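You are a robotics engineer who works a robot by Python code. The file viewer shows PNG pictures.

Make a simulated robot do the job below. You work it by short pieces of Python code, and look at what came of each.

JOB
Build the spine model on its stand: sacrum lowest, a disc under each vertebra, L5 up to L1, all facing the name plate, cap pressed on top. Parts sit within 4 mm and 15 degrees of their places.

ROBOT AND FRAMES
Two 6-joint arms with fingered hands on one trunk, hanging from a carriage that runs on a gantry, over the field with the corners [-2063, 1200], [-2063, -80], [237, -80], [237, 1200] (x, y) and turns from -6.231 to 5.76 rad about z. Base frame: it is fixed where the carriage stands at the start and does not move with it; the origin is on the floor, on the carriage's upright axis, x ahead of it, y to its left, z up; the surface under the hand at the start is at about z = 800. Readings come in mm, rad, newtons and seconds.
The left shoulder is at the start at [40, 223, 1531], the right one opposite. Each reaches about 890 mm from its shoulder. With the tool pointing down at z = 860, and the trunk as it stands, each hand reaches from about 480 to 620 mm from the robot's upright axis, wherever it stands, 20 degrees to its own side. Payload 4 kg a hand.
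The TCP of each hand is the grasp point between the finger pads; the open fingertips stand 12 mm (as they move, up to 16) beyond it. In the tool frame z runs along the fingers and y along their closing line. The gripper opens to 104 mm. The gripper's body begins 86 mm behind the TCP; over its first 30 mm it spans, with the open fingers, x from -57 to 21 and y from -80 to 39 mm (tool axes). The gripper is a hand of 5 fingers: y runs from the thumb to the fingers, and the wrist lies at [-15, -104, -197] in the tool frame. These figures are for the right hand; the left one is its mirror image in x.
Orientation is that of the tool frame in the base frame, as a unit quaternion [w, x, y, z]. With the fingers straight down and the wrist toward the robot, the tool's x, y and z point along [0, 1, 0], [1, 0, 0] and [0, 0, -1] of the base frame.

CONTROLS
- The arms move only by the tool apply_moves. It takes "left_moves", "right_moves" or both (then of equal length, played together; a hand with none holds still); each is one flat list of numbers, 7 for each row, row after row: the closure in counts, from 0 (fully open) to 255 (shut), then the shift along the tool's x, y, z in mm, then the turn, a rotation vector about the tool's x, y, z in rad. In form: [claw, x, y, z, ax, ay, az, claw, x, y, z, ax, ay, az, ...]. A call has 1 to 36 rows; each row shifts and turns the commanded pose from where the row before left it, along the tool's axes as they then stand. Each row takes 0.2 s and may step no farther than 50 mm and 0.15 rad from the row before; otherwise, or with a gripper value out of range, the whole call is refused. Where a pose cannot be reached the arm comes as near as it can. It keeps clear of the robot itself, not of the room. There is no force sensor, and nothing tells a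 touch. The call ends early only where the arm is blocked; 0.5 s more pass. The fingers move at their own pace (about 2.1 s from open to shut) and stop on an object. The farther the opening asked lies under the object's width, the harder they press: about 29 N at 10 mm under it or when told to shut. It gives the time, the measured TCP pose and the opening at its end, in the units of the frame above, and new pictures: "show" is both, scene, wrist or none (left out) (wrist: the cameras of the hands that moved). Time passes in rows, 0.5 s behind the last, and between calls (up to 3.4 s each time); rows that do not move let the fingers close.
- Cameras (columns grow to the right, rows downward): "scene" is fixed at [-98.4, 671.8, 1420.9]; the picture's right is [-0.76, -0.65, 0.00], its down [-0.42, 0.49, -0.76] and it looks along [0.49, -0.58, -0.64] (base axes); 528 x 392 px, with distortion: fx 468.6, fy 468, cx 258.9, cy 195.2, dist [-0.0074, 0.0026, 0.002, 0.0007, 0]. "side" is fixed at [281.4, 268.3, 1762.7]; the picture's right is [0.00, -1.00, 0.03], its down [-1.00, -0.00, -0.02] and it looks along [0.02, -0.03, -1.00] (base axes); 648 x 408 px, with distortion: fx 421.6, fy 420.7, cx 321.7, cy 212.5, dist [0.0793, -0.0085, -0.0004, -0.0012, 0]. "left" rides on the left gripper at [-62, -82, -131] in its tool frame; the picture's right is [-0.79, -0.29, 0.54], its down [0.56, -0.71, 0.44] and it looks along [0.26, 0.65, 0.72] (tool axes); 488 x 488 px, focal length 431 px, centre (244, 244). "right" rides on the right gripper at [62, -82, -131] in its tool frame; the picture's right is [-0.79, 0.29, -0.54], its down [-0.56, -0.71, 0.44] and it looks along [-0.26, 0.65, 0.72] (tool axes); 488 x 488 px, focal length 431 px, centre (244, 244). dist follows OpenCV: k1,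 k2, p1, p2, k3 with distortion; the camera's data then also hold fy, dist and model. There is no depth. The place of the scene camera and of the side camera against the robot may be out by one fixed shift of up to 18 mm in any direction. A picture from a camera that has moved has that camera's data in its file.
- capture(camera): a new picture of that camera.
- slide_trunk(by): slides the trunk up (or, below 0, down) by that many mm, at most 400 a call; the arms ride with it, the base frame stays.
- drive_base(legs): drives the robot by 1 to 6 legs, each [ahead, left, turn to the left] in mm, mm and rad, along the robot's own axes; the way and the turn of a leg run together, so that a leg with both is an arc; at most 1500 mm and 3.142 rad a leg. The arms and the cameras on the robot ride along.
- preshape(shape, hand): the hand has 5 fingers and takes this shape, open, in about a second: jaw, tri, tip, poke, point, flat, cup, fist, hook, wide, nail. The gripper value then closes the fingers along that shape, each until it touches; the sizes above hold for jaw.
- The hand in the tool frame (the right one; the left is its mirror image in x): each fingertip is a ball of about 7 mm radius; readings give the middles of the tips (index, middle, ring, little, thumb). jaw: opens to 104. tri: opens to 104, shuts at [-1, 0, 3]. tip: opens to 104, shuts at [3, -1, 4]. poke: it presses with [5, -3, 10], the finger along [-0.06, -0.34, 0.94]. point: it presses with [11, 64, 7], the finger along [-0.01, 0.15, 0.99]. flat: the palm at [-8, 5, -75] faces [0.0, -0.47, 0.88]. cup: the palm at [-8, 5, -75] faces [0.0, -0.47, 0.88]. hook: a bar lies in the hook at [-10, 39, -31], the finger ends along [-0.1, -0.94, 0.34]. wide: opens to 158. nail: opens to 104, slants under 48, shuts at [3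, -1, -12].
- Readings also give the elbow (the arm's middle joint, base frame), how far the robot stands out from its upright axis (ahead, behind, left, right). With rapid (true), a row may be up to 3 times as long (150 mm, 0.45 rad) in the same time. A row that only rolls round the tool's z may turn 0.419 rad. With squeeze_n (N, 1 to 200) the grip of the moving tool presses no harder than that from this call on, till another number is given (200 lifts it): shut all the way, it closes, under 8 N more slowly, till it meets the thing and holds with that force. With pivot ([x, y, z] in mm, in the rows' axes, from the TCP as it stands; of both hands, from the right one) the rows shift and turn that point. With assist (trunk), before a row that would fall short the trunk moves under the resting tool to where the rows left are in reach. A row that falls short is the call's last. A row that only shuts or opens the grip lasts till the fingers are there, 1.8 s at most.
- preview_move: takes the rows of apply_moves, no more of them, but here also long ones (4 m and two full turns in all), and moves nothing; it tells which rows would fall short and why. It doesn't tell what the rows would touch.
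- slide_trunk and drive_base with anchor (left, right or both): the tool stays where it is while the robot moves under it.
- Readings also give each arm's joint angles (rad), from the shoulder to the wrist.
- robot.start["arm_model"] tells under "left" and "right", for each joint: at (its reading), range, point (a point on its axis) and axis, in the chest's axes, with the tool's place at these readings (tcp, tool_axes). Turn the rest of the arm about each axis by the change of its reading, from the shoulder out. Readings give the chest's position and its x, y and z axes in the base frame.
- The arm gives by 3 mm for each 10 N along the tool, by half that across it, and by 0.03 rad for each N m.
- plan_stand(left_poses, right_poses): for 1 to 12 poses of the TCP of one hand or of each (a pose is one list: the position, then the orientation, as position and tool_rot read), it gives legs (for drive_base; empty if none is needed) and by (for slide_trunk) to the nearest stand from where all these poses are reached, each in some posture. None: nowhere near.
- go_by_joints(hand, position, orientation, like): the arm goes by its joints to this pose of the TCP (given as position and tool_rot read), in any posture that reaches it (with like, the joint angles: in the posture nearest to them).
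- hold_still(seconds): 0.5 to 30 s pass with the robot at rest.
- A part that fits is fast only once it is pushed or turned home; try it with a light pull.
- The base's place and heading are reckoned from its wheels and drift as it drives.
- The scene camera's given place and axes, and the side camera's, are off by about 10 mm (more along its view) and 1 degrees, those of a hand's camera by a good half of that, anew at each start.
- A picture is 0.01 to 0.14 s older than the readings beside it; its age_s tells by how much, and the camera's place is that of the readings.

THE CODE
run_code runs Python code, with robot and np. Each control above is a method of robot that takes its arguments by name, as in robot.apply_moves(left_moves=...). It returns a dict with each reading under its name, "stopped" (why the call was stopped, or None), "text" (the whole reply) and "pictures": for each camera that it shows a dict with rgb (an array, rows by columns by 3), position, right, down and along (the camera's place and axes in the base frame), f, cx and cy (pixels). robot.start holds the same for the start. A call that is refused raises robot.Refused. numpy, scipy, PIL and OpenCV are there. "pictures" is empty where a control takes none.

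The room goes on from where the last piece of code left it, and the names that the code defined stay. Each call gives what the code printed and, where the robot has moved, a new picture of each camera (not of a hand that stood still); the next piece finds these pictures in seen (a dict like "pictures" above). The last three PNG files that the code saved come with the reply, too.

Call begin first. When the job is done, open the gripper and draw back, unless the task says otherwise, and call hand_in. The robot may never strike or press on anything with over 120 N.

Request:
begin()

```text
The code runs in /workdir/runs/start0.
time: 0.0
left_position: [398.0, 478.6, 1114.8]
left_tool_rot: [0.0, 0.707, 0.707, 0.0]
left_opening: 103.4
left_shape: jaw
left_fingertips: [[-10.8, 57.8, 3.0], [10.6, 59.6, 3.6], [31.3, 59.0, 0.0], [55.6, 55.1, -17.8], [0.4, -58.9, 2.1]]
left_joint angles: [-0.665, 1.306, 0.0, 2.012, 0.483, -0.565, 0.88]
left_elbow: [8.9, 555.4, 1440.8]
right_position: [616.2, 90.3, 981.4]
right_tool_rot: [0.0, 0.707, 0.707, 0.0]
right_opening: 103.7
right_shape: jaw
right_fingertips: [[10.9, 58.1, 3.2], [-9.6, 58.1, 4.2], [-31.2, 59.1, 0.6], [-54.9, 55.2, -17.9], [-0.6, -58.9, 1.0]]
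right_joint angles: [0.956, -0.4, 0.0, 0.087, 2.37, 0.56, -2.325]
right_elbow: [315.0, -86.9, 1374.4]
trunk travel left (down, up): [-784.0, 16.0]
robot x, y, heading: [0.7, -1.1, 0.002]
stands out: [692.0, 94.0, 629.0, 296.0]
chest position: [-0.1, 0.2, 1530.3]
chest axes: [[1.0, 0.0, 0.0], [0.0, 1.0, 0.0], [0.0, 0.0, 1.0]]
at 0 s; pictures: scene, right, left, side
```

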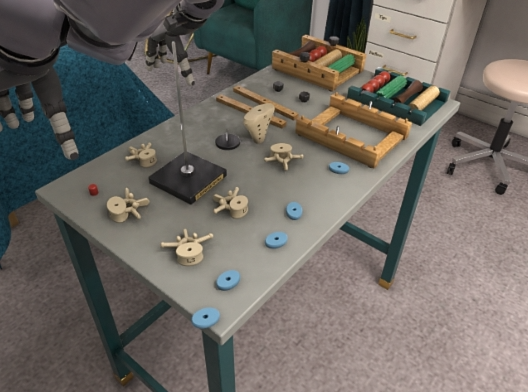

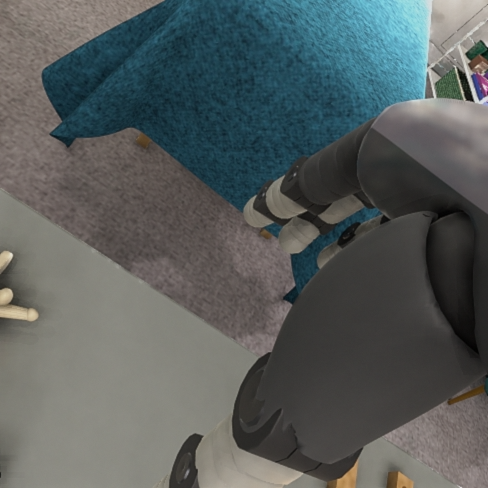

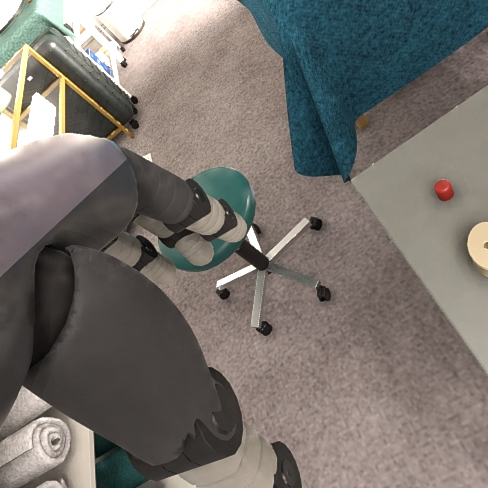

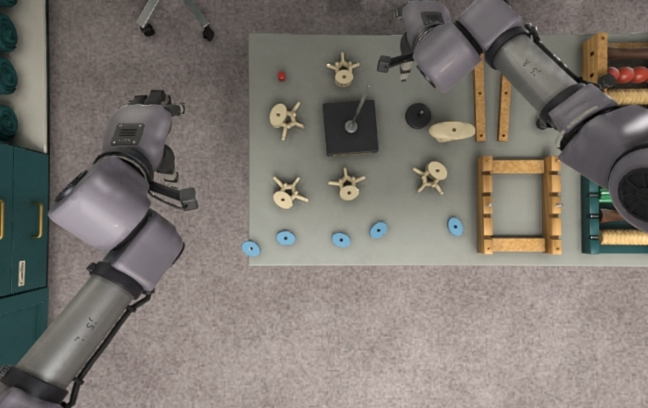

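```python
from PIL import Image
import cv2, json
S=robot.start
print(S.keys())
for k,v in S['pictures'].items():
    print(k,{a:(b if a!='rgb' else b.shape) for a,b in v.items()})
print(S['arm_model'])
def crop(p,box,sc,name):
    im=Image.fromarray(p['rgb'] if isinstance(p,dict) else p).crop(box)
    im=im.resize((int(im.width*sc),int(im.height*sc)),Image.BICUBIC); im.save(name)
crop(S['pictures']['side'],(230,20,520,280),4,'a.png')
crop(S['pictures']['scene'],(60,60,380,340),4,'b.png')
```

```text
dict_keys(['stopped', 'text', 'time', 'left_position', 'left_tool_rot', 'left_opening', 'left_shape', 'left_fingertips', 'left_joint angles', 'left_elbow', 'right_position', 'right_tool_rot', 'right_opening', 'right_shape', 'right_fingertips', 'right_joint angles', 'right_elbow', 'trunk travel left (down, up)', 'robot x, y, heading', 'stands out', 'chest position', 'chest axes', 'pictures', 'arm_model'])
scene {'position': array([ -98.4,  671.8, 1420.9]), 'right': array([-0.7641, -0.645 ,  0.    ]), 'down': array([-0.4157,  0.4925, -0.7646]), 'along': array([ 0.4932, -0.5843, -0.6445]), 'f': 468.6, 'cx': 258.9, 'cy': 195.2, 'fy': 468.0, 'dist': array([-0.0074,  0.0026,  0.002 ,  0.0007,  0.    ]), 'model': 'radial', 'age_s': 0.109, 'rgb': (392, 528, 3)}
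right {'position': array([ 532.8,  150.1, 1111.8]), 'right': array([ 0.2879, -0.7888,  0.5431]), 'down': array([-0.7062, -0.5579, -0.4358]), 'along': array([ 0.6468, -0.258 , -0.7177]), 'f': 431.1, 'cx': 244.0, 'cy': 244.0, 'age_s': 0.025, 'rgb': (488, 488, 3)}
left {'position': array([ 315.3,  416.8, 1245. ]), 'right': array([-0.2899, -0.789 , -0.5418]), 'down': array([-0.7061,  0.5584, -0.4354]), 'along': array([ 0.646 ,  0.2564, -0.719 ]), 'f': 431.1, 'cx': 244.0, 'cy': 244.0, 'age_s': 0.02, 'rgb': (488, 488, 3)}
side {'position': array([ 281.4,  268.3, 1762.7]), 'right': array([ 0.    , -0.9995,  0.0328]), 'down': array([-9.998e-01, -7.000e-04, -2.050e-02]), 'along': array([ 0.0205, -0.0328, -0.9993]), 'f': 421.6, 'cx': 321.7, 'cy': 212.5, 'fy': 420.7, 'dist': array([ 0.0793, -0.0085, -0.0004, -0.0012,  0.    ]), 'model': 'radial', 'age_s': 0.103, 'rgb': (408, 648, 3)}
{'left': {'at': [-0.66462, 1.3062, 0.0, 2.01271, 0.48293, -0.56479, 0.88034], 'range': [[-1.15192, 2.96706], [-0.40143, 2.56563], [0.0, 0.0], [0.03491, 2.51327], [-2.86234, 2.86234], [-2.00713, 2.00713], [-3.00197, 3.00197]], 'point': [[40.0, 152.3, 0.0], [40.0, 223.0, 0.0], [23.4, 322.6, -21.2], [8.3, 555.1, -89.5], [91.3, 540.8, -149.5], [293.7, 493.9, -219.1], [326.8, 493.9, -263.0]], 'axis': [[0.0, -1.0, 0.0], [0.7872, 0.0, -0.6167], [0.0, 0.0, 0.0], [-0.5953, -0.2614, -0.7598], [-0.7805, 0.4127, 0.4695], [-0.6158, -0.6368, -0.464], [-0.6017, 0.0, 0.7987]], 'slides': [False, False, False, False, False, False, False], 'tcp': [398.1, 478.9, -416.3], 'tool_axes': [[0.0001, 1.0, 0.0001], [1.0, -0.0001, -0.0001], [-0.0001, 0.0001, -1.0]]}, 'right': {'at': [0.95679, -0.39968, 0.0, 0.08709, 2.37051, 0.56025, -2.32425], 'range': [[-1.15192, 2.96706], [-0.40143, 2.56563], [0.0, 0.0], [0.03491, 2.51327], [-2.86234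, 2.86234], [-2.00713, 2.00713], [-3.00197, 3.00197]], 'point': [[40.0, -152.4, 0.0], [40.0, -223.0, 0.0], [117.7, -182.8, -54.8], [316.5, -89.1, -157.9], [380.2, -49.8, -229.2], [511.9, 74.4, -352.8], [545.0, 74.5, -396.7]], 'axis': [[0.0, -1.0, 0.0], [-0.5762, 0.0, -0.8173], [0.0, 0.0, 0.0], [0.318, -0.9212, -0.2242], [0.8002, 0.3876, -0.4576], [-0.5824, 0.6842, -0.4389], [0.6019, 0.0001, -0.7986]], 'slides': [False, False, False, False, False, False, False], 'tcp': [616.3, 89.5, -550.0], 'tool_axes': [[0.0, 1.0, 0.0001], [1.0, 0.0, 0.0001], [0.0001, 0.0001, -1.0]]}}
at 0 s; pictures: a.png, b.png
```

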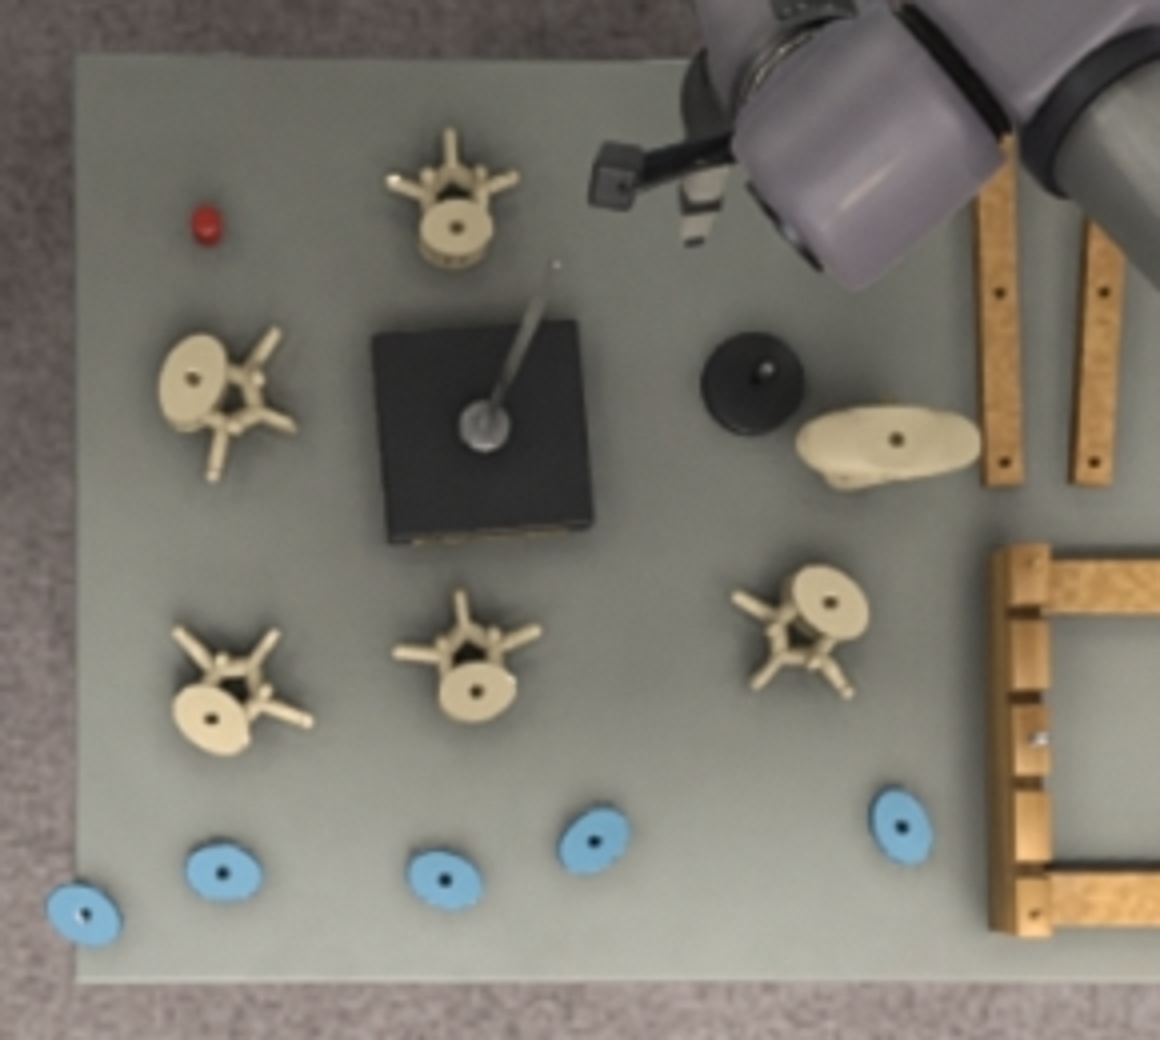

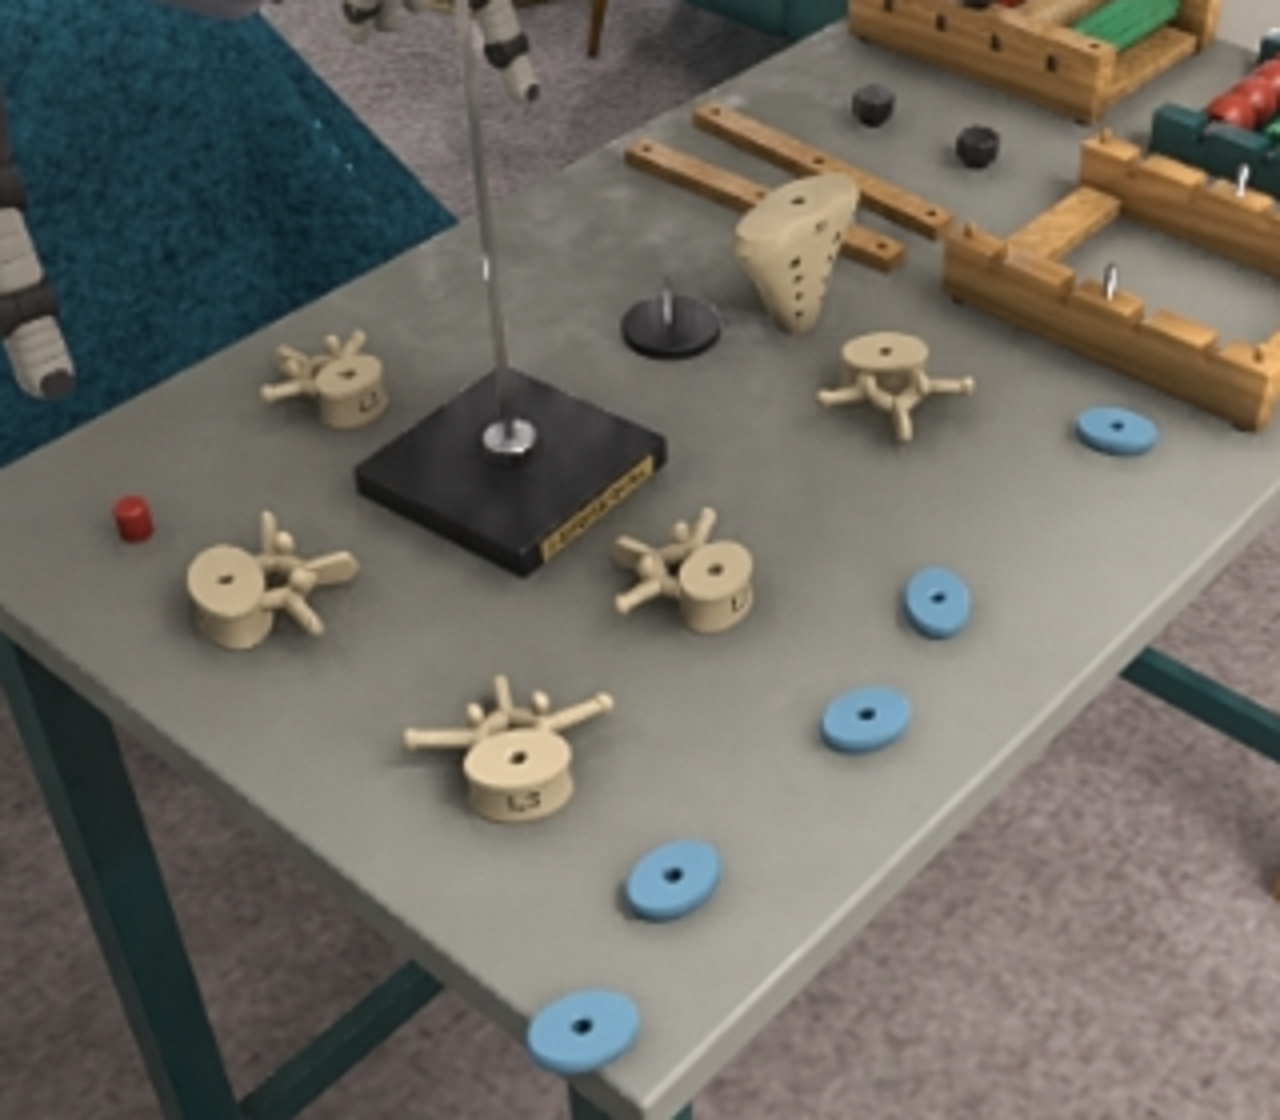

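```python
from scipy.spatial.transform import Rotation as Rot
def Kd(p):
    K=np.array([[p['f'],0,p['cx']],[0,p.get('fy',p['f']),p['cy']],[0,0,1.]])
    return K,np.array(p.get('dist',np.zeros(5)),float)
def Rc(p): return np.stack([p['right'],p['down'],p['along']],1)
def ray(p,u,v):
    K,d=Kd(p)
    n=cv2.undistortPoints(np.array([[[u,v]]],float),K,d)[0,0]
    r=Rc(p)@np.array([n[0],n[1],1]); return np.array(p['position'],float),r/np.linalg.norm(r)
def onz(p,u,v,z):
    o,r=ray(p,u,v); return o+r*(z-o[2])/r[2]
def proj(p,X):
    K,d=Kd(p); X=np.atleast_2d(X).astype(float)
    Xc=(X-p['position'])@Rc(p)
    return cv2.projectPoints(Xc,np.zeros(3),np.zeros(3),K,d)[0][:,0]
def tri(obs):
    A=np.zeros((3,3));b=np.zeros(3);rs=[]
    for p,u,v in obs:
        o,r=ray(p,u,v);M=np.eye(3)-np.outer(r,r);A+=M;b+=M@o;rs.append((o,M))
    X=np.linalg.solve(A,b)
    return X,[float(np.linalg.norm(M@(X-o))) for o,M in rs]
sd=S['pictures']['side'];sc=S['pictures']['scene']
a=lambda u,v:(sd,230+u/4-.5,20+v/4-.5)
b=lambda u,v:(sc,60+u/4-.5,60+v/4-.5)
pts={'cap':((206,218),(132,503)),'vA':((456,228),(348,374)),'vB':((193,379),(226,579)),'vC':((211,719),(518,757)),'vD':((476,691),(716,569)),'vE':((830,602),(885,351)),
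'sac':((896,439),(798,201)),'d1':((85,914),(583,1026)),'d2':((223,873),(673,875)),'d3':((445,880),(866,714)),'d4':((594,841),(938,598)),'d5':((902,827),(1117,426)),
'rodbase':((486,424),(508,435)),'pin':((766,369),(668,285)),'tabcorner':((78,980),(645,1105)),'base_fl':((389,541),(525,553)),'base_bl':((373,336),(357,470)),'base_fr':((594,523),(667,440)),'base_br':((577,320),(508,366))}
for k,(u,v) in pts.items():
    X,e=tri([a(*u),b(*v)]);print(k,X.round(1),np.round(e,1))
crop(sc,(130,0,260,190),6,'a.png')
crop(sc,(200,80,320,180),8,'b.png')
```

```text
cap [605.5 331.9 844.7] [7.1 7.1]
vA [600.7 197.7 852.1] [8.7 8.7]
vB [517.6 339.3 849.9] [7.8 7.8]
vC [333.8 329.1 848.6] [7.4 7.4]
vD [350.4 185.9 848.6] [8.5 8.5]
vE [400.   -6.4 849.8] [9.5 9.5]
sac [476.  -22.9 906.3] [9. 9.]
d1 [227.6 398.3 832. ] [7.4 7.4]
d2 [250.5 323.6 832.6] [8.1 8.1]
d3 [247.4 201.7 832.5] [8.9 8.9]
d4 [269.3 119.2 832.2] [9.3 9.3]
d5 [278.  -50.4 833.6] [10.1 10.1]
rodbase [494.8 181.5 854. ] [8.9 8.9]
pin [524.5  31.1 858.5] [9.5 9.5]
tabcorner [191.  403.4 822.5] [7.8 7.8]
base_fl [431.9 232.6 843.6] [7.5 7.5]
base_bl [544.1 241.6 842.4] [7.7 7.7]
base_fr [443.7 120.3 840.8] [8.7 8.7]
base_br [553.9 129.5 842.2] [7.7 7.7]
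at 0 s; pictures: a.png, b.png
```

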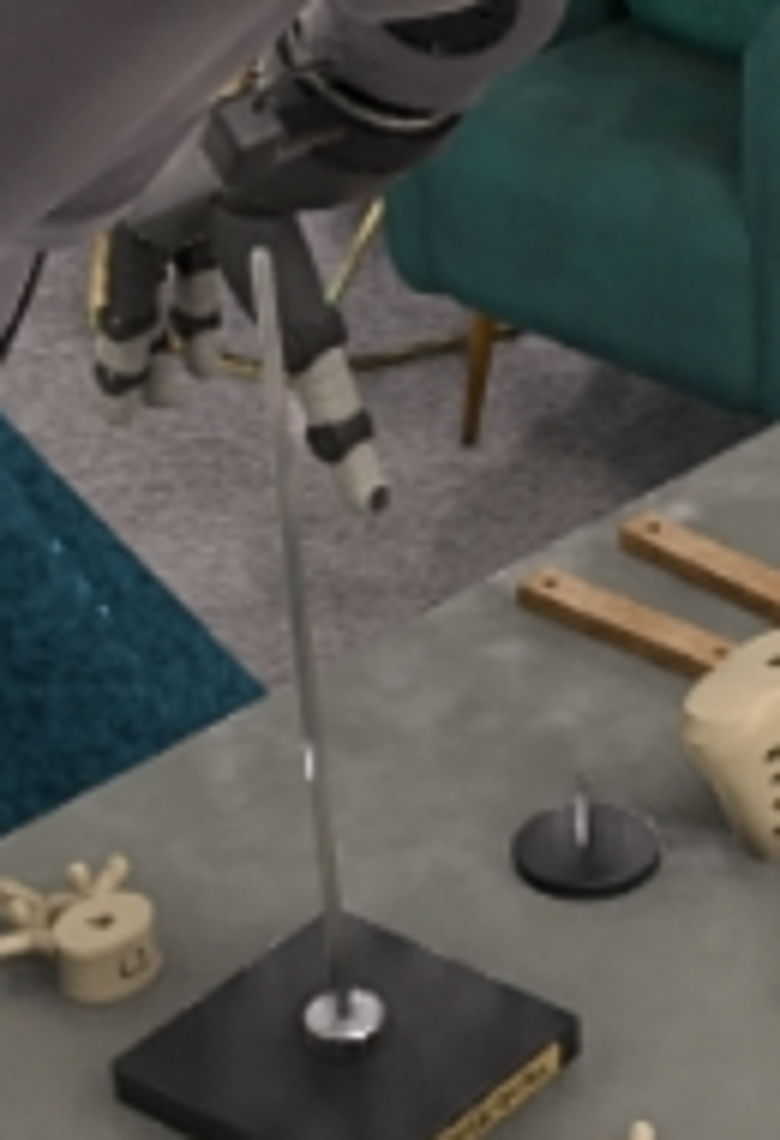

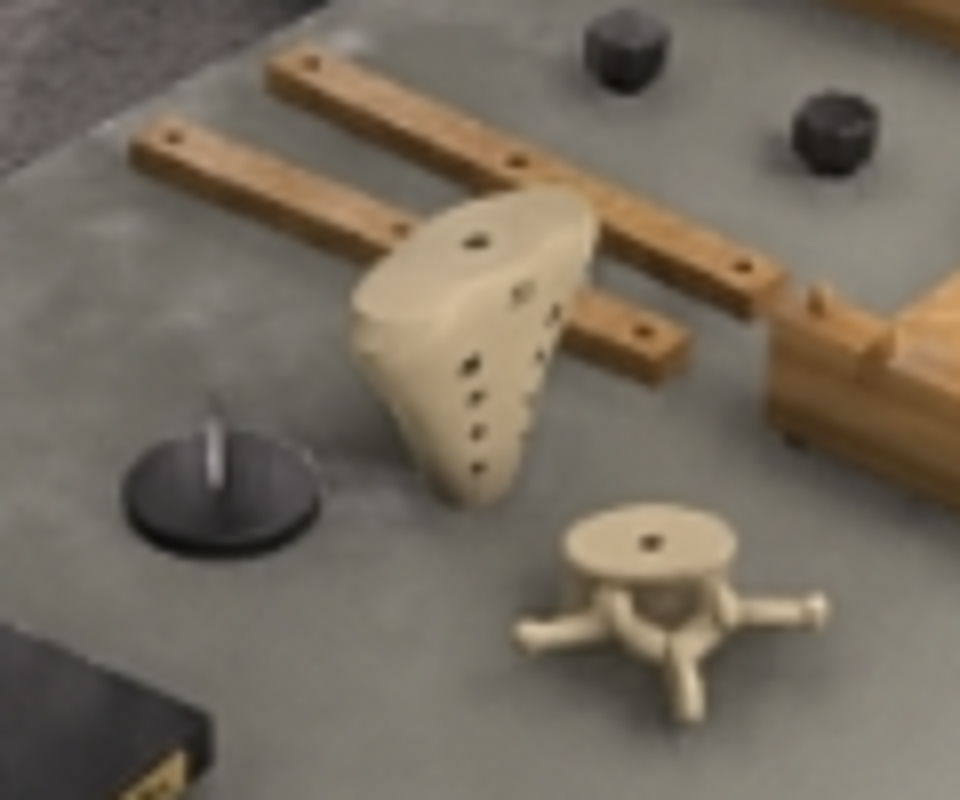

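```python
print(tri([(sd,368.5,85.5),(sc,172.8,41.3)]))
AM=S['arm_model']
def q2R(q): return Rot.from_quat([q[1],q[2],q[3],q[0]]).as_matrix()
def R2q(R):
    q=Rot.from_matrix(R).as_quat(); return [float(q[3]),float(q[0]),float(q[1]),float(q[2])]
def rod_(a,t):
    K=np.array([[0,-a[2],a[1]],[a[2],0,-a[0]],[-a[1],a[0],0]]); return np.eye(3)+np.sin(t)*K+(1-np.cos(t))*K@K
IDX=[0,1,3,4,5,6]
MD={}
for h in AM:
    m=AM[h]; ax=np.array(m['axis'])[IDX]; ax/=np.linalg.norm(ax,axis=1)[:,None]
    MD[h]=dict(at=np.array(m['at'])[IDX],rng=np.array(m['range'])[IDX],pt=np.array(m['point'])[IDX],ax=ax,tcp=np.array(m['tcp']),R=Rot.from_matrix(np.array(m['tool_axes']).T).as_matrix())
def fk(h,q,full=False):
    m=MD[h];R=np.eye(3);t=np.zeros(3);P=[];A=[]
    for i in range(6):
        P.append(R@m['pt'][i]+t);A.append(R@m['ax'][i])
        r=rod_(m['ax'][i],q[i]-m['at'][i]); t=t+R@(m['pt'][i]-r@m['pt'][i]); R=R@r
    p=R@m['tcp']+t;Rt=R@m['R']
    return (p,Rt,np.array(P),np.array(A)) if full else (p,Rt)
def ik(h,p,R,q0,it=60):
    m=MD[h];q=np.array(q0,float)
    for k in range(it):
        pp,RR,P,A=fk(h,q,True)
        e=np.r_[(p-pp)/300,Rot.from_matrix(R@RR.T).as_rotvec()]
        if np.linalg.norm(e)<1e-4: break
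        J=np.vstack([np.cross(A,pp-P).T/300,A.T])
        dq=J.T@np.linalg.solve(J@J.T+1e-4*np.eye(6),e)
        n=np.abs(dq).max()
        if n>0.5:dq*=0.5/n
        q=np.clip(q+dq,m['rng'][:,0],m['rng'][:,1])
    return q,np.linalg.norm(e)
rng=np.random.default_rng(0)
def ikall(h,p,R,n=12):
    m=MD[h];sol=[]
    for k in range(n):
        q,e=ik(h,p,R,rng.uniform(m['rng'][:,0],m['rng'][:,1]),40)
        if e<1e-3 and not any(np.abs(q-s).max()<0.02 for s in sol): sol.append(q)
    return sol
def margin(h,q): r=MD[h]['rng']; return np.minimum(q-r[:,0],r[:,1]-q).min()
R0=np.array([[0,1,0],[1,0,0],[0,0,-1.]]).T
def ori(h,yaw,tilt=0,pitch=0):
    # yaw deg about +z from standard; tilt: hand leans away from index side; pitch about tool x
    s=1 if h=='right' else -1
    return Rot.from_euler('z',yaw,degrees=True).as_matrix()@R0@Rot.from_euler('y',s*tilt,degrees=True).as_matrix()@Rot.from_euler('x',pitch,degrees=True).as_matrix()
R=ori('right',0,30);print(R.round(2), 'up in tool',R.T@[0,0,1])
for h in MD:
    print(h,fk(h,np.zeros(6),True)[2].round(0),fk(h,np.zeros(6),True)[3].round(2))
import time;t=time.time()
print(ikall('right',np.array([495,181,-380.]),ori('right',90,30)),time.time()-t)
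```

```text
(array([ 495.10826865,  179.91383727, 1116.09815049]), [6.74361827738382, 6.743618277383949])
[[ 0.    1.    0.  ]
 [ 0.87  0.    0.5 ]
 [ 0.5   0.   -0.87]] up in tool [ 0.5        0.        -0.8660254]
left [[  40.  152.    0.]
 [  40.  223.    0.]
 [  70.  223. -344.]
 [  40.  223. -443.]
 [  40.  286. -653.]
 [  40.  286. -708.]] [[ 0. -1.  0.]
 [ 1.  0.  0.]
 [-0. -1. -0.]
 [ 0. -0.  1.]
 [ 0. -1. -0.]
 [ 0. -0.  1.]]
right [[  40. -152.    0.]
 [  40. -223.    0.]
 [  70. -223. -344.]
 [  40. -223. -443.]
 [  40. -286. -653.]
 [  40. -286. -708.]] [[ 0. -1.  0.]
 [-1.  0.  0.]
 [-0. -1.  0.]
 [ 0. -0. -1.]
 [ 0. -1.  0.]
 [ 0. -0. -1.]]
[] 0.38367438316345215
at 0 s; pictures: none, as the robot has not moved
```

```python
p0,Rz0,P0,A0=fk('right',np.zeros(6),True)
print(p0,Rz0.round(3),P0.round(1))
SH=np.array([40,-223,0.]);Ea=np.array([P0[2][0]-40,P0[2][2]]);Wz=P0[4][2];Eb=np.array([40-P0[2][0],Wz-P0[2][2]])
C0=np.array([40,P0[5][1],Wz]); OFF=-223-P0[5][1]
Ct=Rz0.T@(C0-p0); a7t=Rz0.T@np.array([0,0,-1.]); yt=Rz0.T@np.array([0,1.,0]); xt=Rz0.T@np.array([1.,0,0])
Q7=np.linspace(-3,3,121)
My=np.diag([1,-1,1.]);Mx=np.diag([-1,1,1.])
def ikA(h,p,R):
    hh=h
    if h=='left': p2=My@p;R2=My@R@Mx
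    else: p2,R2=p,R
    C=p2+R2@Ct; X=R2@xt;Y=R2@yt
    # undo rotation q7 about -z  => rotate by +q7 about +z
    Y6=np.cos(Q7)[:,None]*Y-np.sin(Q7)[:,None]*X
    D=C+OFF*Y6-SH; d2=(D**2).sum(1)
    la,lb=np.linalg.norm(Ea),np.linalg.norm(Eb)
    c=(d2-la*la-lb*lb)/(2*la*lb)
    with np.errstate(invalid='ignore'):
        aa=np.arctan2(Ea[0],-Ea[1]);ab=np.arctan2(Eb[0],-Eb[1])
        q4=np.arccos(c)+aa-ab
        wx=Ea[0]+lb*np.sin(ab+q4);wz=Ea[1]-lb*np.cos(ab+q4)
        s2=D[:,1]/wz
        out=[]
        for q2 in (np.arcsin(s2),np.pi-np.arcsin(s2)):
            z2=wz*np.cos(q2)
            q1=np.arctan2(D[:,0],-D[:,2])-np.arctan2(wx,-z2);q1=(q1+2.2)%(2*np.pi)-2.2
            fx=np.sin(q4);fz=-np.cos(q4);fy=fz*np.sin(q2);fz2=fz*np.cos(q2)
            F=np.stack([fx*np.cos(q1)-fz2*np.sin(q1),fy,fx*np.sin(q1)+fz2*np.cos(q1)],1)
            g=(F*Y6).sum(1)
            for i in np.where(g[:-1]*g[1:]<0)[0]:
                t=g[i]/(g[i]-g[i+1]);L=lambda v:v[i]*(1-t)+v[i+1]*t
                a1,a2,a4,a7=L(q1),L(q2),L(q4),L(Q7)
                Ru=rod_([0,-1,0],a1)@rod_([-1,0,0],a2)@rod_([0,-1,0],a4)
                y=Ru.T@L(Y6);q5=np.arctan2(y[0],y[1])
                z=rod_([0,0,-1],q5).T@Ru.T@(R2@a7t);q6=np.arctan2(z[0],-z[2])
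                q=np.array([a1,a2,a4,q5,q6,a7])
                if margin(hh,q)>0: out.append(q)
    return out
for h in MD:
    print(ikA(h,MD[h]['tcp'],MD[h]['R']),MD[h]['at'])
def reach(h,p,R,mm=0.1):
    return [q for q in ikA(h,p,R) if margin(h,q)>mm]
yaws=np.arange(-180,180,15)
print(yaws)
for z in (-250,-400,-550):
  print('z',z)
  for x in (250,350,450,550,650):
    print(x,'  '.join(''.join(('#' if reach('right',np.array([x,y,z]),ori('right',w,30)) else ('|' if w%90==0 else '.')) for w in yaws) for y in (100,-50,-200,-350,-500)))
```

```text
[   4.588225   -270.66178526 -873.33682214] [[-0.     0.799 -0.602]
 [ 1.     0.    -0.   ]
 [-0.    -0.602 -0.799]] [[  40.  -152.4    0. ]
 [  40.  -223.     0. ]
 [  70.2 -223.  -344.1]
 [  40.  -223.  -442.9]
 [  40.  -285.6 -653. ]
 [  39.9 -285.6 -708. ]]
[array([-0.66479125,  1.30670037,  2.01258975,  0.48278622, -0.56458889,
        0.88110863]), array([-0.83364915,  1.4954892 ,  1.96328833,  0.23075372, -0.40908044,
        1.28288757])] [-0.66462  1.3062   2.01271  0.48293 -0.56479  0.88034]
[array([ 0.72023238, -0.39927164,  0.51113003,  2.49583628,  0.69966455,
       -2.5871228 ])] [ 0.95679 -0.39968  0.08709  2.37051  0.56025 -2.32425]
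[-180 -165 -150 -135 -120 -105  -90  -75  -60  -45  -30  -15    0   15
   30   45   60   75   90  105  120  135  150  165]
z -250
250 |.....|.....|.....|.....  |.....|.....|.....|.....  |.....|.....|...###.....  |.....|.....|.....####..  ###...|.....|.....|#####
350 |.....|.....|.....|.....  |.....|.....|.....|.....  |.....|.....#####.|.....  |.....|.....|...####....  |.###.|.....|...########
450 |.....|.....|.....|.....  |.....|.....##....|.....  |.....|...######..|.....  |....#####..|#####|.....  |...#.#.....|###..|.....
550 |.....|.....|..###|.....  |.....|.....#.###.|.....  |.....|#..######..|.....  |....###########..|.....  |...###########...|.....
650 |.....|.....|..#..|.....  |.....|.....#####.|.....  |....###.#######..|.....  |...###########...|.....  |.###########.....|.....
z -400
250 |.....|.....|.....|.....  |.....|.....|..##.|.....  |.....|.....#.####|.....  |.....#.....|...###.....  |...##|.....|...##|.....
350 |.....|.....|.....|.....  |.....|.....|..##.|.....  |.....|....######.|.....  |..########.|####.|.....  |...###.....|####.|.....
450 |.....|.....|...##|.....  |.....|.....|.####|.....  |.....|#..#######.|.....  |..##############.|.....  |..#############..|.....
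550 |.....|.....|.###.|.....  |.....|.....|#####|.....  |.....##.#########|.....  |..##############.|.....  |#############....|.....
650 |.....|.....|.#...|.....  |.....|..#..####..|.....  |...###########...|.....  |..###########....|.....  |..#########|.....|.....
z -550
250 |.....|.....|.....|.....  |.....|.....#######.....  |.....|##.#########.....  |.#################.....  |.#################.....
350 |.....|.....|..###|.....  |.....|.....|#######....  |.....|############.....  |.#################.....  |.##############..|.....
450 |.....|.....|.###.|.....  |.....|.....|######.....  |.....#############.....  #.###############.|.....  |#############....|.....
550 |.....|.....|##...|.....  |.....|..#..####..|.....  |..#############..|.....  |..###########....|.....  |..#########|.....|.....
650 |.....|.....|.....|.....  |.....|.##.###....|.....  |.....#######.....|.....  |....#######|.....|.....  |.....####..|.....|.....
at 0 s; pictures: none, as the robot has not moved
```

```python
print({k:S[k] for k in S if k not in('pictures','arm_model','text')})
def toB(base,p,R,zc):
    Rb=Rot.from_euler('z',base[2],degrees=True).as_matrix()
    return Rb.T@(np.array(p,float)-[base[0],base[1],zc]),Rb.T@R
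def best(h,base,p,yaw,tilt,zcs=(1530,1430,1330,1230)):
    b=-1
    for zc in zcs:
        for q in ikA(h,*toB(base,p,ori(h,yaw,tilt),zc)): b=max(b,min(margin(h,q),0.5))
    return b
# facing angle of parts (deg), disc major axis angle
def ang(p1,p2,z):
    d=onz(*a(*p2),z)-onz(*a(*p1),z); return np.degrees(np.arctan2(d[1],d[0]))
face={'vA':ang((450,132),(456,228),845),'vB':ang((295,428),(193,379),845),'vC':ang((275,632),(211,719),845),'vD':ang((460,595),(476,691),845),'vE':ang((756,686),(830,602),845)}
print(face)
XY={'vA':(600,198),'vB':(518,339),'vC':(334,329),'vD':(350,186),'vE':(400,-6),'sac':(476,-23),'d1':(228,398),'d2':(250,324),'d3':(247,202),'d4':(269,119),'d5':(278,-50),'cap':(605,332)}
dmaj={'d1':55,'d2':80,'d3':70,'d4':130,'d5':20}
res=[]
t=time.time()
for h,sg in (('right',-1),('left',1)):
  for bx in (-200,-100,0,100,200):
    for by in ((400,500,600,700,800) if h=='right' else (-80,0,100)):
      for hd in ((-45,-30,-15,0,15) if h=='right' else (-45,-30,-15,0)):
        base=(bx,by,hd)
        m0=min(best(h,base,(495,181,z),sg*90+4,30,(1540,)) for z in (1180,1100,1000))
        if m0<0.1: continue
        ms={}
        for k in face:
            w=sg*90+face[k]-180
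            m1=best(h,base,(*XY[k],830),w,30); ms[k]=m1 if m1>0.1 else best(h,base,(*XY[k],830),w+180,30)*0.3
        for k in dmaj: ms[k]=max(best(h,base,(*XY[k],820),dmaj[k]+o,30) for o in (0,180))
        ms['sac']=best(h,base,(*XY['sac'],880),0,30)
        ms['sacrod']=min(best(h,base,(495,181,z),4,30,(1540,)) for z in (1210,1100,1000))
        res.append((sum(min(v,0.3) for v in ms.values())+min(m0,.3),h,base,round(m0,2),{k:round(v,2) for k,v in ms.items()}))
res.sort(key=lambda r:-r[0])
for r in res[:8]:print(r)
for r in [r for r in res if r[1]=='left'][:4]:print(r)
print(time.time()-t)
```

```text
{'stopped': None, 'time': 0.0, 'left_position': [398.0, 478.6, 1114.8], 'left_tool_rot': [0.0, 0.707, 0.707, 0.0], 'left_opening': 103.4, 'left_shape': 'jaw', 'left_fingertips': [[-10.8, 57.8, 3.0], [10.6, 59.6, 3.6], [31.3, 59.0, 0.0], [55.6, 55.1, -17.8], [0.4, -58.9, 2.1]], 'left_joint angles': [-0.665, 1.306, 0.0, 2.012, 0.483, -0.565, 0.88], 'left_elbow': [8.9, 555.4, 1440.8], 'right_position': [616.2, 90.3, 981.4], 'right_tool_rot': [0.0, 0.707, 0.707, 0.0], 'right_opening': 103.7, 'right_shape': 'jaw', 'right_fingertips': [[10.9, 58.1, 3.2], [-9.6, 58.1, 4.2], [-31.2, 59.1, 0.6], [-54.9, 55.2, -17.9], [-0.6, -58.9, 1.0]], 'right_joint angles': [0.956, -0.4, 0.0, 0.087, 2.37, 0.56, -2.325], 'right_elbow': [315.0, -86.9, 1374.4], 'trunk travel left (down, up)': [-784.0, 16.0], 'robot x, y, heading': [0.7, -1.1, 0.002], 'stands out': [692.0, 94.0, 629.0, 296.0], 'chest position': [-0.1, 0.2, 1530.3], 'chest axes': [[1.0, 0.0, 0.0], [0.0, 1.0, 0.0], [0.0, 0.0, 1.0]]}
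{'vA': np.float64(-176.33165894790758), 'vB': np.float64(64.78672817806377), 'vC': np.float64(143.91913767390656), 'vD': np.float64(-170.57335108471352), 'vE': np.float64(-41.37018630209384)}
(np.float64(3.7102323407178184), 'right', (-100, 500, 15), np.float64(0.39), {'vA': 0.5, 'vB': 0.15, 'vC': np.float64(0.31), 'vD': 0.5, 'vE': np.float64(0.26), 'd1': 0.5, 'd2': 0.5, 'd3': 0.5, 'd4': np.float64(0.46), 'd5': 0.5, 'sac': 0.5, 'sacrod': 0.5})
(np.float64(3.6768619921950814), 'left', (-200, 0, -30), np.float64(0.24), {'vA': 0.5, 'vB': 0.5, 'vC': 0.5, 'vD': np.float64(0.38), 'vE': np.float64(0.14), 'd1': np.float64(0.46), 'd2': 0.5, 'd3': np.float64(0.45), 'd4': 0.5, 'd5': np.float64(0.35), 'sac': 0.5, 'sacrod': 0.5})
(np.float64(3.6467406882039937), 'right', (200, 700, -15), np.float64(0.28), {'vA': 0.5, 'vB': np.float64(0.22), 'vC': np.float64(0.42), 'vD': np.float64(0.5), 'vE': 0.15, 'd1': 0.5, 'd2': np.float64(0.5), 'd3': np.float64(0.45), 'd4': np.float64(0.44), 'd5': np.float64(0.42), 'sac': np.float64(0.4), 'sacrod': 0.5})
(np.float64(3.610396675858301), 'left', (-200, 100, -30), np.float64(0.26), {'vA': 0.5, 'vB': 0.5, 'vC': 0.5, 'vD': np.float64(0.43), 'vE': np.float64(0.09), 'd1': np.float64(0.4), 'd2': np.float64(0.47), 'd3': np.float64(0.44), 'd4': 0.5, 'd5': np.float64(0.26), 'sac': np.float64(0.38), 'sacrod': 0.5})
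(np.float64(3.576227293050283), 'right', (0, 600, 0), 0.5, {'vA': np.float64(0.48), 'vB': 0.15, 'vC': np.float64(0.28), 'vD': 0.5, 'vE': 0.15, 'd1': 0.5, 'd2': np.float64(0.47), 'd3': 0.5, 'd4': np.float64(0.33), 'd5': 0.5, 'sac': 0.5, 'sacrod': 0.5})
(np.float64(3.5435249755495914), 'right', (-100, 400, 15), np.float64(0.32), {'vA': 0.5, 'vB': np.float64(0.09), 'vC': 0.15, 'vD': np.float64(0.46), 'vE': 0.5, 'd1': 0.5, 'd2': 0.5, 'd3': 0.5, 'd4': 0.5, 'd5': 0.5, 'sac': 0.5, 'sacrod': 0.5})
(np.float64(3.484697930747598), 'left', (-100, 0, -15), np.float64(0.2), {'vA': np.float64(0.39), 'vB': 0.5, 'vC': 0.5, 'vD': np.float64(0.34), 'vE': np.float64(0.06), 'd1': np.float64(0.49), 'd2': np.float64(0.49), 'd3': np.float64(0.45), 'd4': 0.5, 'd5': np.float64(0.23), 'sac': np.float64(0.37), 'sacrod': np.float64(0.48)})
(np.float64(3.446826809161765), 'left', (-100, -80, -15), np.float64(0.34), {'vA': np.float64(0.5), 'vB': 0.5, 'vC': 0.5, 'vD': np.float64(0.49), 'vE': np.float64(0.11), 'd1': 0.5, 'd2': np.float64(0.43), 'd3': 0.5, 'd4': 0.5, 'd5': np.float64(0.04), 'sac': np.float64(0.47), 'sacrod': 0.5})
(np.float64(3.6768619921950814), 'left', (-200, 0, -30), np.float64(0.24), {'vA': 0.5, 'vB': 0.5, 'vC': 0.5, 'vD': np.float64(0.38), 'vE': np.float64(0.14), 'd1': np.float64(0.46), 'd2': 0.5, 'd3': np.float64(0.45), 'd4': 0.5, 'd5': np.float64(0.35), 'sac': 0.5, 'sacrod': 0.5})
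(np.float64(3.610396675858301), 'left', (-200, 100, -30), np.float64(0.26), {'vA': 0.5, 'vB': 0.5, 'vC': 0.5, 'vD': np.float64(0.43), 'vE': np.float64(0.09), 'd1': np.float64(0.4), 'd2': np.float64(0.47), 'd3': np.float64(0.44), 'd4': 0.5, 'd5': np.float64(0.26), 'sac': np.float64(0.38), 'sacrod': 0.5})
(np.float64(3.484697930747598), 'left', (-100, 0, -15), np.float64(0.2), {'vA': np.float64(0.39), 'vB': 0.5, 'vC': 0.5, 'vD': np.float64(0.34), 'vE': np.float64(0.06), 'd1': np.float64(0.49), 'd2': np.float64(0.49), 'd3': np.float64(0.45), 'd4': 0.5, 'd5': np.float64(0.23), 'sac': np.float64(0.37), 'sacrod': np.float64(0.48)})
(np.float64(3.446826809161765), 'left', (-100, -80, -15), np.float64(0.34), {'vA': np.float64(0.5), 'vB': 0.5, 'vC': 0.5, 'vD': np.float64(0.49), 'vE': np.float64(0.11), 'd1': 0.5, 'd2': np.float64(0.43), 'd3': 0.5, 'd4': 0.5, 'd5': np.float64(0.04), 'sac': np.float64(0.47), 'sacrod': 0.5})
8.241378784179688
at 0 s; pictures: none, as the robot has not moved
```

```python
from scipy.spatial.transform import Slerp
ST={'last':S}
cmd={h:(np.array(S[h+'_position'],float),R0.copy()) for h in('left','right')}
claw={'left':0,'right':0}
ROD=np.array([495,181.,1120]); ZT=815.
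def meas(h,r=None):
    r=r or ST['last']; return np.array(r[h+'_position'],float),q2R(r[h+'_tool_rot'])
def joints(h): return np.array(ST['last'][h+'_joint angles'])[IDX]
def chest():
    r=ST['last']; return np.array(r['chest position'],float),Rot.from_euler('z',r['robot x, y, heading'][2]).as_matrix()
def toC(p,R):
    c,Rb=chest(); return Rb.T@(np.array(p,float)-c),Rb.T@R
def spheres(h,p,R,q=None):
    s=1 if h=='right' else -1
    T=[(62,-82,-131,24),(40,-82,-140,14),(-15,-104,-197,55),(-15,-65,-150,42),(-5,-20,-100,28),(-30,-20,-100,28),(-5,-55,-105,28),(-30,-55,-105,28),(-5,15,-90,26),(-35,15,-90,26)]
    out=[(p+R@np.array([s*x,y,z]),r) for x,y,z,r in T]
    if q is not None:
        c,Rb=chest();_,_,P,A=fk(h,q,True);P=P@Rb.T+c
        w=P[3]+(Rb@A[3])*((P[4]-P[3])@(Rb@A[3]))
        out+=[(P[4],60),(P[5],55),(w,55)]+[(P[2]+(w-P[2])*t,55) for t in(0,.2,.4,.6,.8)]
    return out
def clear(h,p,R,q=None):
    dr=1e9;dz=1e9
    for c,r in spheres(h,p,R,q):
        n=np.array([ROD[0],ROD[1],min(c[2],ROD[2])]);dr=min(dr,np.linalg.norm(c-n)-r);dz=min(dz,c[2]-r-ZT)
    return dr,dz
def path(p0,R0_,p1,R1,step=30,astep=0.12):
    rv=Rot.from_matrix(R0_.T@R1).as_rotvec()
    n=max(1,int(np.ceil(max(np.linalg.norm(p1-p0)/step,np.linalg.norm(rv)/astep)-1e-9)))
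    return [(p0+(p1-p0)*i/n,R0_@Rot.from_rotvec(rv*i/n).as_matrix()) for i in range(1,n+1)]
def plan(h,wps,step=30,astep=0.12):
    p,R=cmd[h];P=[]
    for w in wps:
        p1=np.array(w[0],float);R1=w[1] if w[1] is not None else R
        P+=path(p,R,p1,R1,step,astep);p,R=p1,R1
    return P
def check(h,P,q=None):
    q=joints(h) if q is None else q;mm=9;dr=1e9;dz=1e9;em=0;dq=0;df=1e9
    for p,R in P:
        q2,e=ik(h,*toC(p,R),q);dq=max(dq,np.abs(q2-q).max());q=q2;em=max(em,e);mm=min(mm,margin(h,q))
        a_,b_=clear(h,p,R,q);dr=min(dr,a_);dz=min(dz,b_)
        for y in(-62,0,62):
            for x in (-10,):
                for z in (0,-40):
                    c=p+R@np.array([x*(1 if h=='right' else -1),y,z]);df=min(df,np.linalg.norm(c-[ROD[0],ROD[1],min(c[2],ROD[2])]))
    return dict(err=round(float(em),4),margin=round(float(mm),2),rod=round(float(dr)),fing=round(float(df)),tab=round(float(dz)),dq=round(float(dq),2),q=q.round(2))
def torows(h,P,c):
    p,R=cmd[h];rows=[]
    for i,(p1,R1) in enumerate(P):
        rows.append([float(c[i] if hasattr(c,'__len__') else c),*map(float,R.T@(p1-p)),*map(float,Rot.from_matrix(R.T@R1).as_rotvec())]);p,R=p1,R1
    return rows
def run(h,P,c=None,show='none',**kw):
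    c=claw[h] if c is None else c
    cs=list(c) if hasattr(c,'__len__') else [c]*len(P)
    for i in range(0,len(P),36):
        Pi=P[i:i+36];rows=torows(h,Pi,cs[i:i+36])
        r=robot.apply_moves(**{h+'_moves':[v for row in rows for v in row]},show=show,**kw)
        ST['last']=r;cmd[h]=Pi[-1];claw[h]=cs[i:i+36][-1]
        pm,Rm=meas(h);e=pm-cmd[h][0];ea=Rot.from_matrix(Rm@cmd[h][1].T).as_rotvec()
        if r['stopped'] or np.linalg.norm(e)>8:
            print('STOP',r['stopped'],e.round(1),r['text']);cmd[h]=(pm,Rm);raise RuntimeError('stopped')
    if ST.get('verb',True): print(h,'at',pm,'err',e.round(1),(ea*1000).round(0),'open',r[h+'_opening'],'t',r['time'])
    return r
def go(h,wps,c=None,step=30,astep=0.12,minrod=15,force=False,**kw):
    P=plan(h,wps,step,astep);k=check(h,P)
    if not force and (k['err']>0.003 or k['rod']<minrod or k['dq']>0.6): raise RuntimeError(str(k))
    return run(h,P,c,**kw)
wp=[((616,40,985),None),((600,-100,1080),None),((560,-200,1130),None)]
print(check('right',plan('right',wp)))
pv=robot.preview_move(right_moves=[v for r in torows('right',plan('right',wp),0) for v in r]);print(pv)
```

```text
{'err': 5.6815, 'margin': 0.0, 'rod': 43, 'fing': 139, 'tab': 232, 'dq': 5.33, 'q': array([ 2.97, -0.38,  0.03,  2.81,  0.91,  3.  ])}
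{'stopped': None, 'text': 'right hand would fall short: row 1, 2, 3, 4, 5, 6, 7, 8, 9, 10, 11, 12 (row 1: joint 2, 3 at its end (1 is at the shoulder); short by 18.0 mm and 0.0 rad; the last pose is in reach with the trunk moved by -150.0 mm; with assist the robot looks for a place from which the rows are in reach)\nright fingertips at the last pose, as now bent (base frame): [[618.0, -190.0, 1126.0], [619.0, -211.0, 1125.0], [619.0, -232.0, 1129.0], [615.0, -256.0, 1147.0], [501.0, -201.0, 1127.0]]', 'right hand would fall short': 'row 1, 2, 3, 4, 5, 6, 7, 8, 9, 10, 11, 12 (row 1: joint 2, 3 at its end (1 is at the shoulder); short by 18.0 mm and 0.0 rad; the last pose is in reach with the trunk moved by -150.0 mm; with assist the robot looks for a place from which the rows are in reach)', 'right fingertips at the last pose, as now bent (base frame)': [[618.0, -190.0, 1126.0], [619.0, -211.0, 1125.0], [619.0, -232.0, 1129.0], [615.0, -256.0, 1147.0], [501.0, -201.0, 1127.0]], 'pictures': {}}
at 0 s; pictures: scene, side
```

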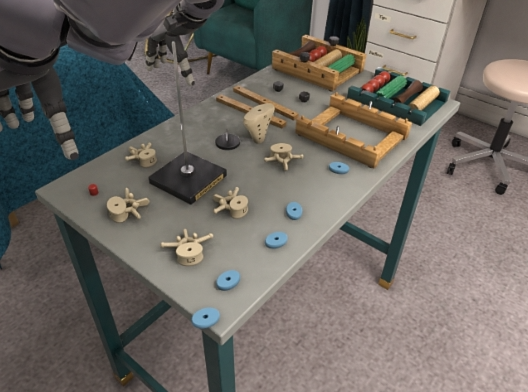

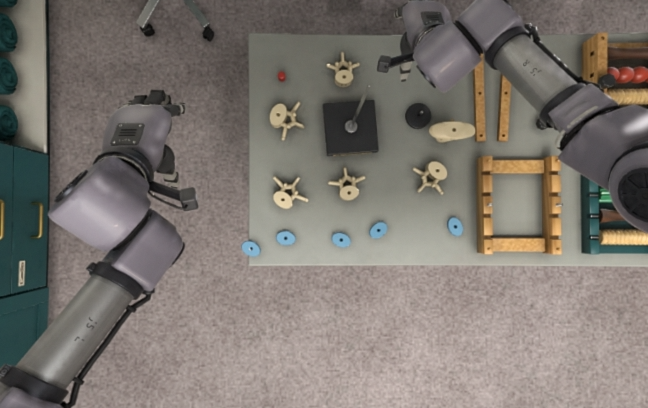

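```python
def jpath(h,q1,step=30,astep=0.12):
    q0=joints(h);c,Rb=chest()
    def F(t):
        p,R=fk(h,q0+(q1-q0)*t);return Rb@p+c,Rb@R
    pa,Ra=F(0);dp=cmd[h][0]-pa;dR=cmd[h][1]@Ra.T
    ts=np.linspace(0,1,201);P=[];pl,Rl=cmd[h];prev=None;tl=0
    for t in ts[1:]:
        p,R=F(t);p=p+dp*(1-t);R=Rot.from_rotvec(Rot.from_matrix(dR).as_rotvec()*(1-t)).as_matrix()@R
        if prev is not None and (np.linalg.norm(p-pl)>step or Rot.from_matrix(Rl.T@R).magnitude()>astep or (t-tl)*np.abs(q1-q0).max()>0.15):
            P.append(prev);pl,Rl=prev;tl=t-0.005
        prev=(p,R)
    P.append(prev);return P
def prev(h,P):
    r=robot.preview_move(**{h+'_moves':[v for r in torows(h,P[:36],claw[h]) for v in r]});return r['text'].split('\n')[0]
for w in (0,20,40):
  for p in ((520,-200,1100),(520,-300,1130)):
    for q in ikA('right',*toC(p,ori('right',w,30))):
        P=jpath('right',q);print(w,p,q.round(2),len(P),check('right',P),min(x[0][2] for x in P).round())
```

```text
0 (520, -200, 1100) [ 0.11  0.11  1.86  0.53 -1.27  0.24] 21 {'err': 5.3847, 'margin': 0.0, 'rod': 43, 'fing': 134, 'tab': 235, 'dq': 2.78, 'q': array([ 2.97, -0.38,  0.03,  0.19,  1.62,  3.  ])} 987.0
0 (520, -300, 1130) [ 0.1   0.48  1.86  0.85 -1.19  0.32] 22 {'err': 2.4372, 'margin': 0.0, 'rod': 47, 'fing': 138, 'tab': 232, 'dq': 2.94, 'q': array([ 0.1 ,  0.48,  1.86,  0.85, -1.19,  0.32])} 984.0
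20 (520, -200, 1100) [ 0.23  0.21  1.72  0.83 -1.41 -0.06] 21 {'err': 0.0121, 'margin': 0.0, 'rod': 45, 'fing': 136, 'tab': 236, 'dq': 0.65, 'q': array([ 0.26,  0.39,  1.37, -2.06,  1.23,  2.79])} 988.0
20 (520, -200, 1100) [ 0.26  0.39  1.36 -2.06  1.23  2.79] 45 {'err': 5.079, 'margin': 0.0, 'rod': 43, 'fing': 137, 'tab': 222, 'dq': 3.05, 'q': array([ 0.26,  0.39,  1.36, -2.06,  1.23,  2.79])} 974.0
20 (520, -300, 1130) [ 0.25  0.51  1.67  1.13 -1.37 -0.07] 22 {'err': 2.3572, 'margin': 0.0, 'rod': 47, 'fing': 138, 'tab': 234, 'dq': 3.52, 'q': array([ 0.31,  0.6 ,  1.23, -1.83,  1.27, -3.  ])} 985.0
20 (520, -300, 1130) [ 0.29  0.6   1.26 -1.83  1.26  2.69] 46 {'err': 4.8988, 'margin': 0.0, 'rod': 45, 'fing': 140, 'tab': 216, 'dq': 3.06, 'q': array([ 0.29,  0.6 ,  1.26, -1.83,  1.26,  2.69])} 971.0
40 (520, -200, 1100) [ 0.39  0.22  1.51  0.98 -1.61 -0.38] 22 {'err': 0.0001, 'margin': 0.02, 'rod': 44, 'fing': 136, 'tab': 237, 'dq': 0.57, 'q': array([ 0.39,  0.22,  1.51,  0.98, -1.61, -0.38])} 989.0
40 (520, -200, 1100) [ 0.42  0.35  1.12 -2.02  1.47  2.43] 48 {'err': 4.5615, 'margin': 0.0, 'rod': 42, 'fing': 137, 'tab': 224, 'dq': 4.12, 'q': array([-1.15,  2.57,  1.63,  1.38,  0.78,  0.94])} 975.0
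40 (520, -300, 1130) [ 0.44  0.46  1.43  1.22 -1.63 -0.43] 23 {'err': 0.0001, 'margin': 0.03, 'rod': 46, 'fing': 138, 'tab': 235, 'dq': 0.59, 'q': array([ 0.44,  0.46,  1.43,  1.22, -1.63, -0.43])} 987.0
40 (520, -300, 1130) [ 0.49  0.53  1.   -1.87  1.55  2.33] 50 {'err': 1.152, 'margin': 0.0, 'rod': 44, 'fing': 140, 'tab': 221, 'dq': 2.13, 'q': array([ 0.49,  0.53,  1.  , -1.87,  1.55,  2.33])} 972.0
at 0 s; pictures: none, as the robot has not moved
```

```python
q=ikA('right',*toC((520,-300,1130),ori('right',40,30)))[0]
P=jpath('right',q,step=25,astep=0.08)
print(len(P));print(prev('right',P))
qq=joints('right')
for p,R in P:
    qq,e=ik('right',*toC(p,R),qq);print(p.round(),qq.round(2),round(e,4),np.round(clear('right',p,R,qq)))
```

```text
32
every row is in reach
[637.  81. 986.] [ 0.96 -0.38  0.1   2.33  0.5  -2.26] 0.0 [ 42. 235.]
[657.  72. 992.] [ 0.94 -0.36  0.13  2.3   0.45 -2.21] 0.0 [ 60. 239.]
[675.  62. 998.] [ 0.93 -0.34  0.16  2.27  0.39 -2.16] 0.0 [ 77. 244.]
[ 692.   52. 1006.] [ 0.92 -0.32  0.19  2.23  0.34 -2.1 ] 0.0 [ 93. 245.]
[ 707.   41. 1014.] [ 0.92 -0.3   0.21  2.17  0.28 -2.02] 0.0 [109. 247.]
[ 721.   31. 1022.] [ 0.92 -0.28  0.23  2.08  0.23 -1.91] 0.0001 [124. 249.]
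[ 736.   18. 1033.] [ 0.93 -0.27  0.22  1.87  0.17 -1.67] 0.0 [142. 252.]
[ 749.    5. 1044.] [ 0.94 -0.27  0.22  1.5   0.15 -1.29] 0.0 [159. 255.]
[ 759.   -7. 1056.] [ 0.91 -0.28  0.25  1.1   0.14 -0.88] 0.0001 [176. 259.]
[ 768.  -21. 1070.] [ 0.82 -0.26  0.44  1.    0.06 -0.79] 0.0001 [194. 264.]
[ 775.  -34. 1083.] [ 0.77 -0.17  0.57  1.62 -0.08 -1.36] 0.0001 [212. 269.]
[ 778.  -47. 1095.] [ 0.77 -0.11  0.57  1.91 -0.19 -1.61] 0.0001 [230. 275.]
[ 778.  -61. 1109.] [ 0.76 -0.07  0.62  1.91 -0.28 -1.57] 0.0 [250. 279.]
[ 775.  -73. 1120.] [ 0.74 -0.03  0.67  1.87 -0.37 -1.51] 0.0 [269. 281.]
[ 769.  -86. 1130.] [ 0.72 -0.    0.72  1.83 -0.46 -1.43] 0.0 [288. 284.]
[ 760.  -97. 1138.] [ 0.7   0.03  0.77  1.78 -0.55 -1.36] 0.0 [308. 287.]
[ 749. -109. 1144.] [ 0.68  0.07  0.82  1.74 -0.63 -1.29] 0.0 [327. 293.]
[ 735. -121. 1147.] [ 0.66  0.1   0.88  1.7  -0.72 -1.21] 0.0 [347. 299.]
[ 719. -133. 1149.] [ 0.64  0.14  0.93  1.65 -0.81 -1.13] 0.0 [367. 306.]
[ 704. -144. 1149.] [ 0.62  0.17  0.98  1.61 -0.89 -1.07] 0.0001 [385. 313.]
[ 688. -156. 1148.] [ 0.6   0.2   1.02  1.57 -0.96 -1.  ] 0.0001 [403. 320.]
[ 671. -168. 1146.] [ 0.58  0.23  1.07  1.53 -1.04 -0.94] 0.0001 [421. 325.]
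[ 655. -180. 1143.] [ 0.57  0.25  1.11  1.5  -1.11 -0.88] 0.0 [433. 328.]
[ 640. -192. 1141.] [ 0.55  0.28  1.15  1.46 -1.17 -0.82] 0.0 [439. 331.]
[ 623. -206. 1138.] [ 0.54  0.31  1.19  1.43 -1.24 -0.77] 0.0 [445. 335.]
[ 607. -220. 1135.] [ 0.52  0.33  1.23  1.39 -1.31 -0.71] 0.0 [451. 338.]
[ 592. -232. 1133.] [ 0.51  0.35  1.26  1.36 -1.36 -0.66] 0.0 [457. 341.]
[ 578. -245. 1132.] [ 0.5   0.38  1.3   1.34 -1.42 -0.61] 0.0 [464. 345.]
[ 564. -258. 1130.] [ 0.48  0.4   1.33  1.31 -1.47 -0.57] 0.0 [471. 349.]
[ 549. -272. 1130.] [ 0.47  0.42  1.36  1.28 -1.52 -0.52] 0.0 [478. 350.]
[ 535. -286. 1129.] [ 0.46  0.44  1.4   1.25 -1.58 -0.47] 0.0 [486. 350.]
[ 520. -300. 1130.] [ 0.44  0.46  1.43  1.22 -1.63 -0.43] 0.0 [495. 349.]
at 0 s; pictures: scene, side
```

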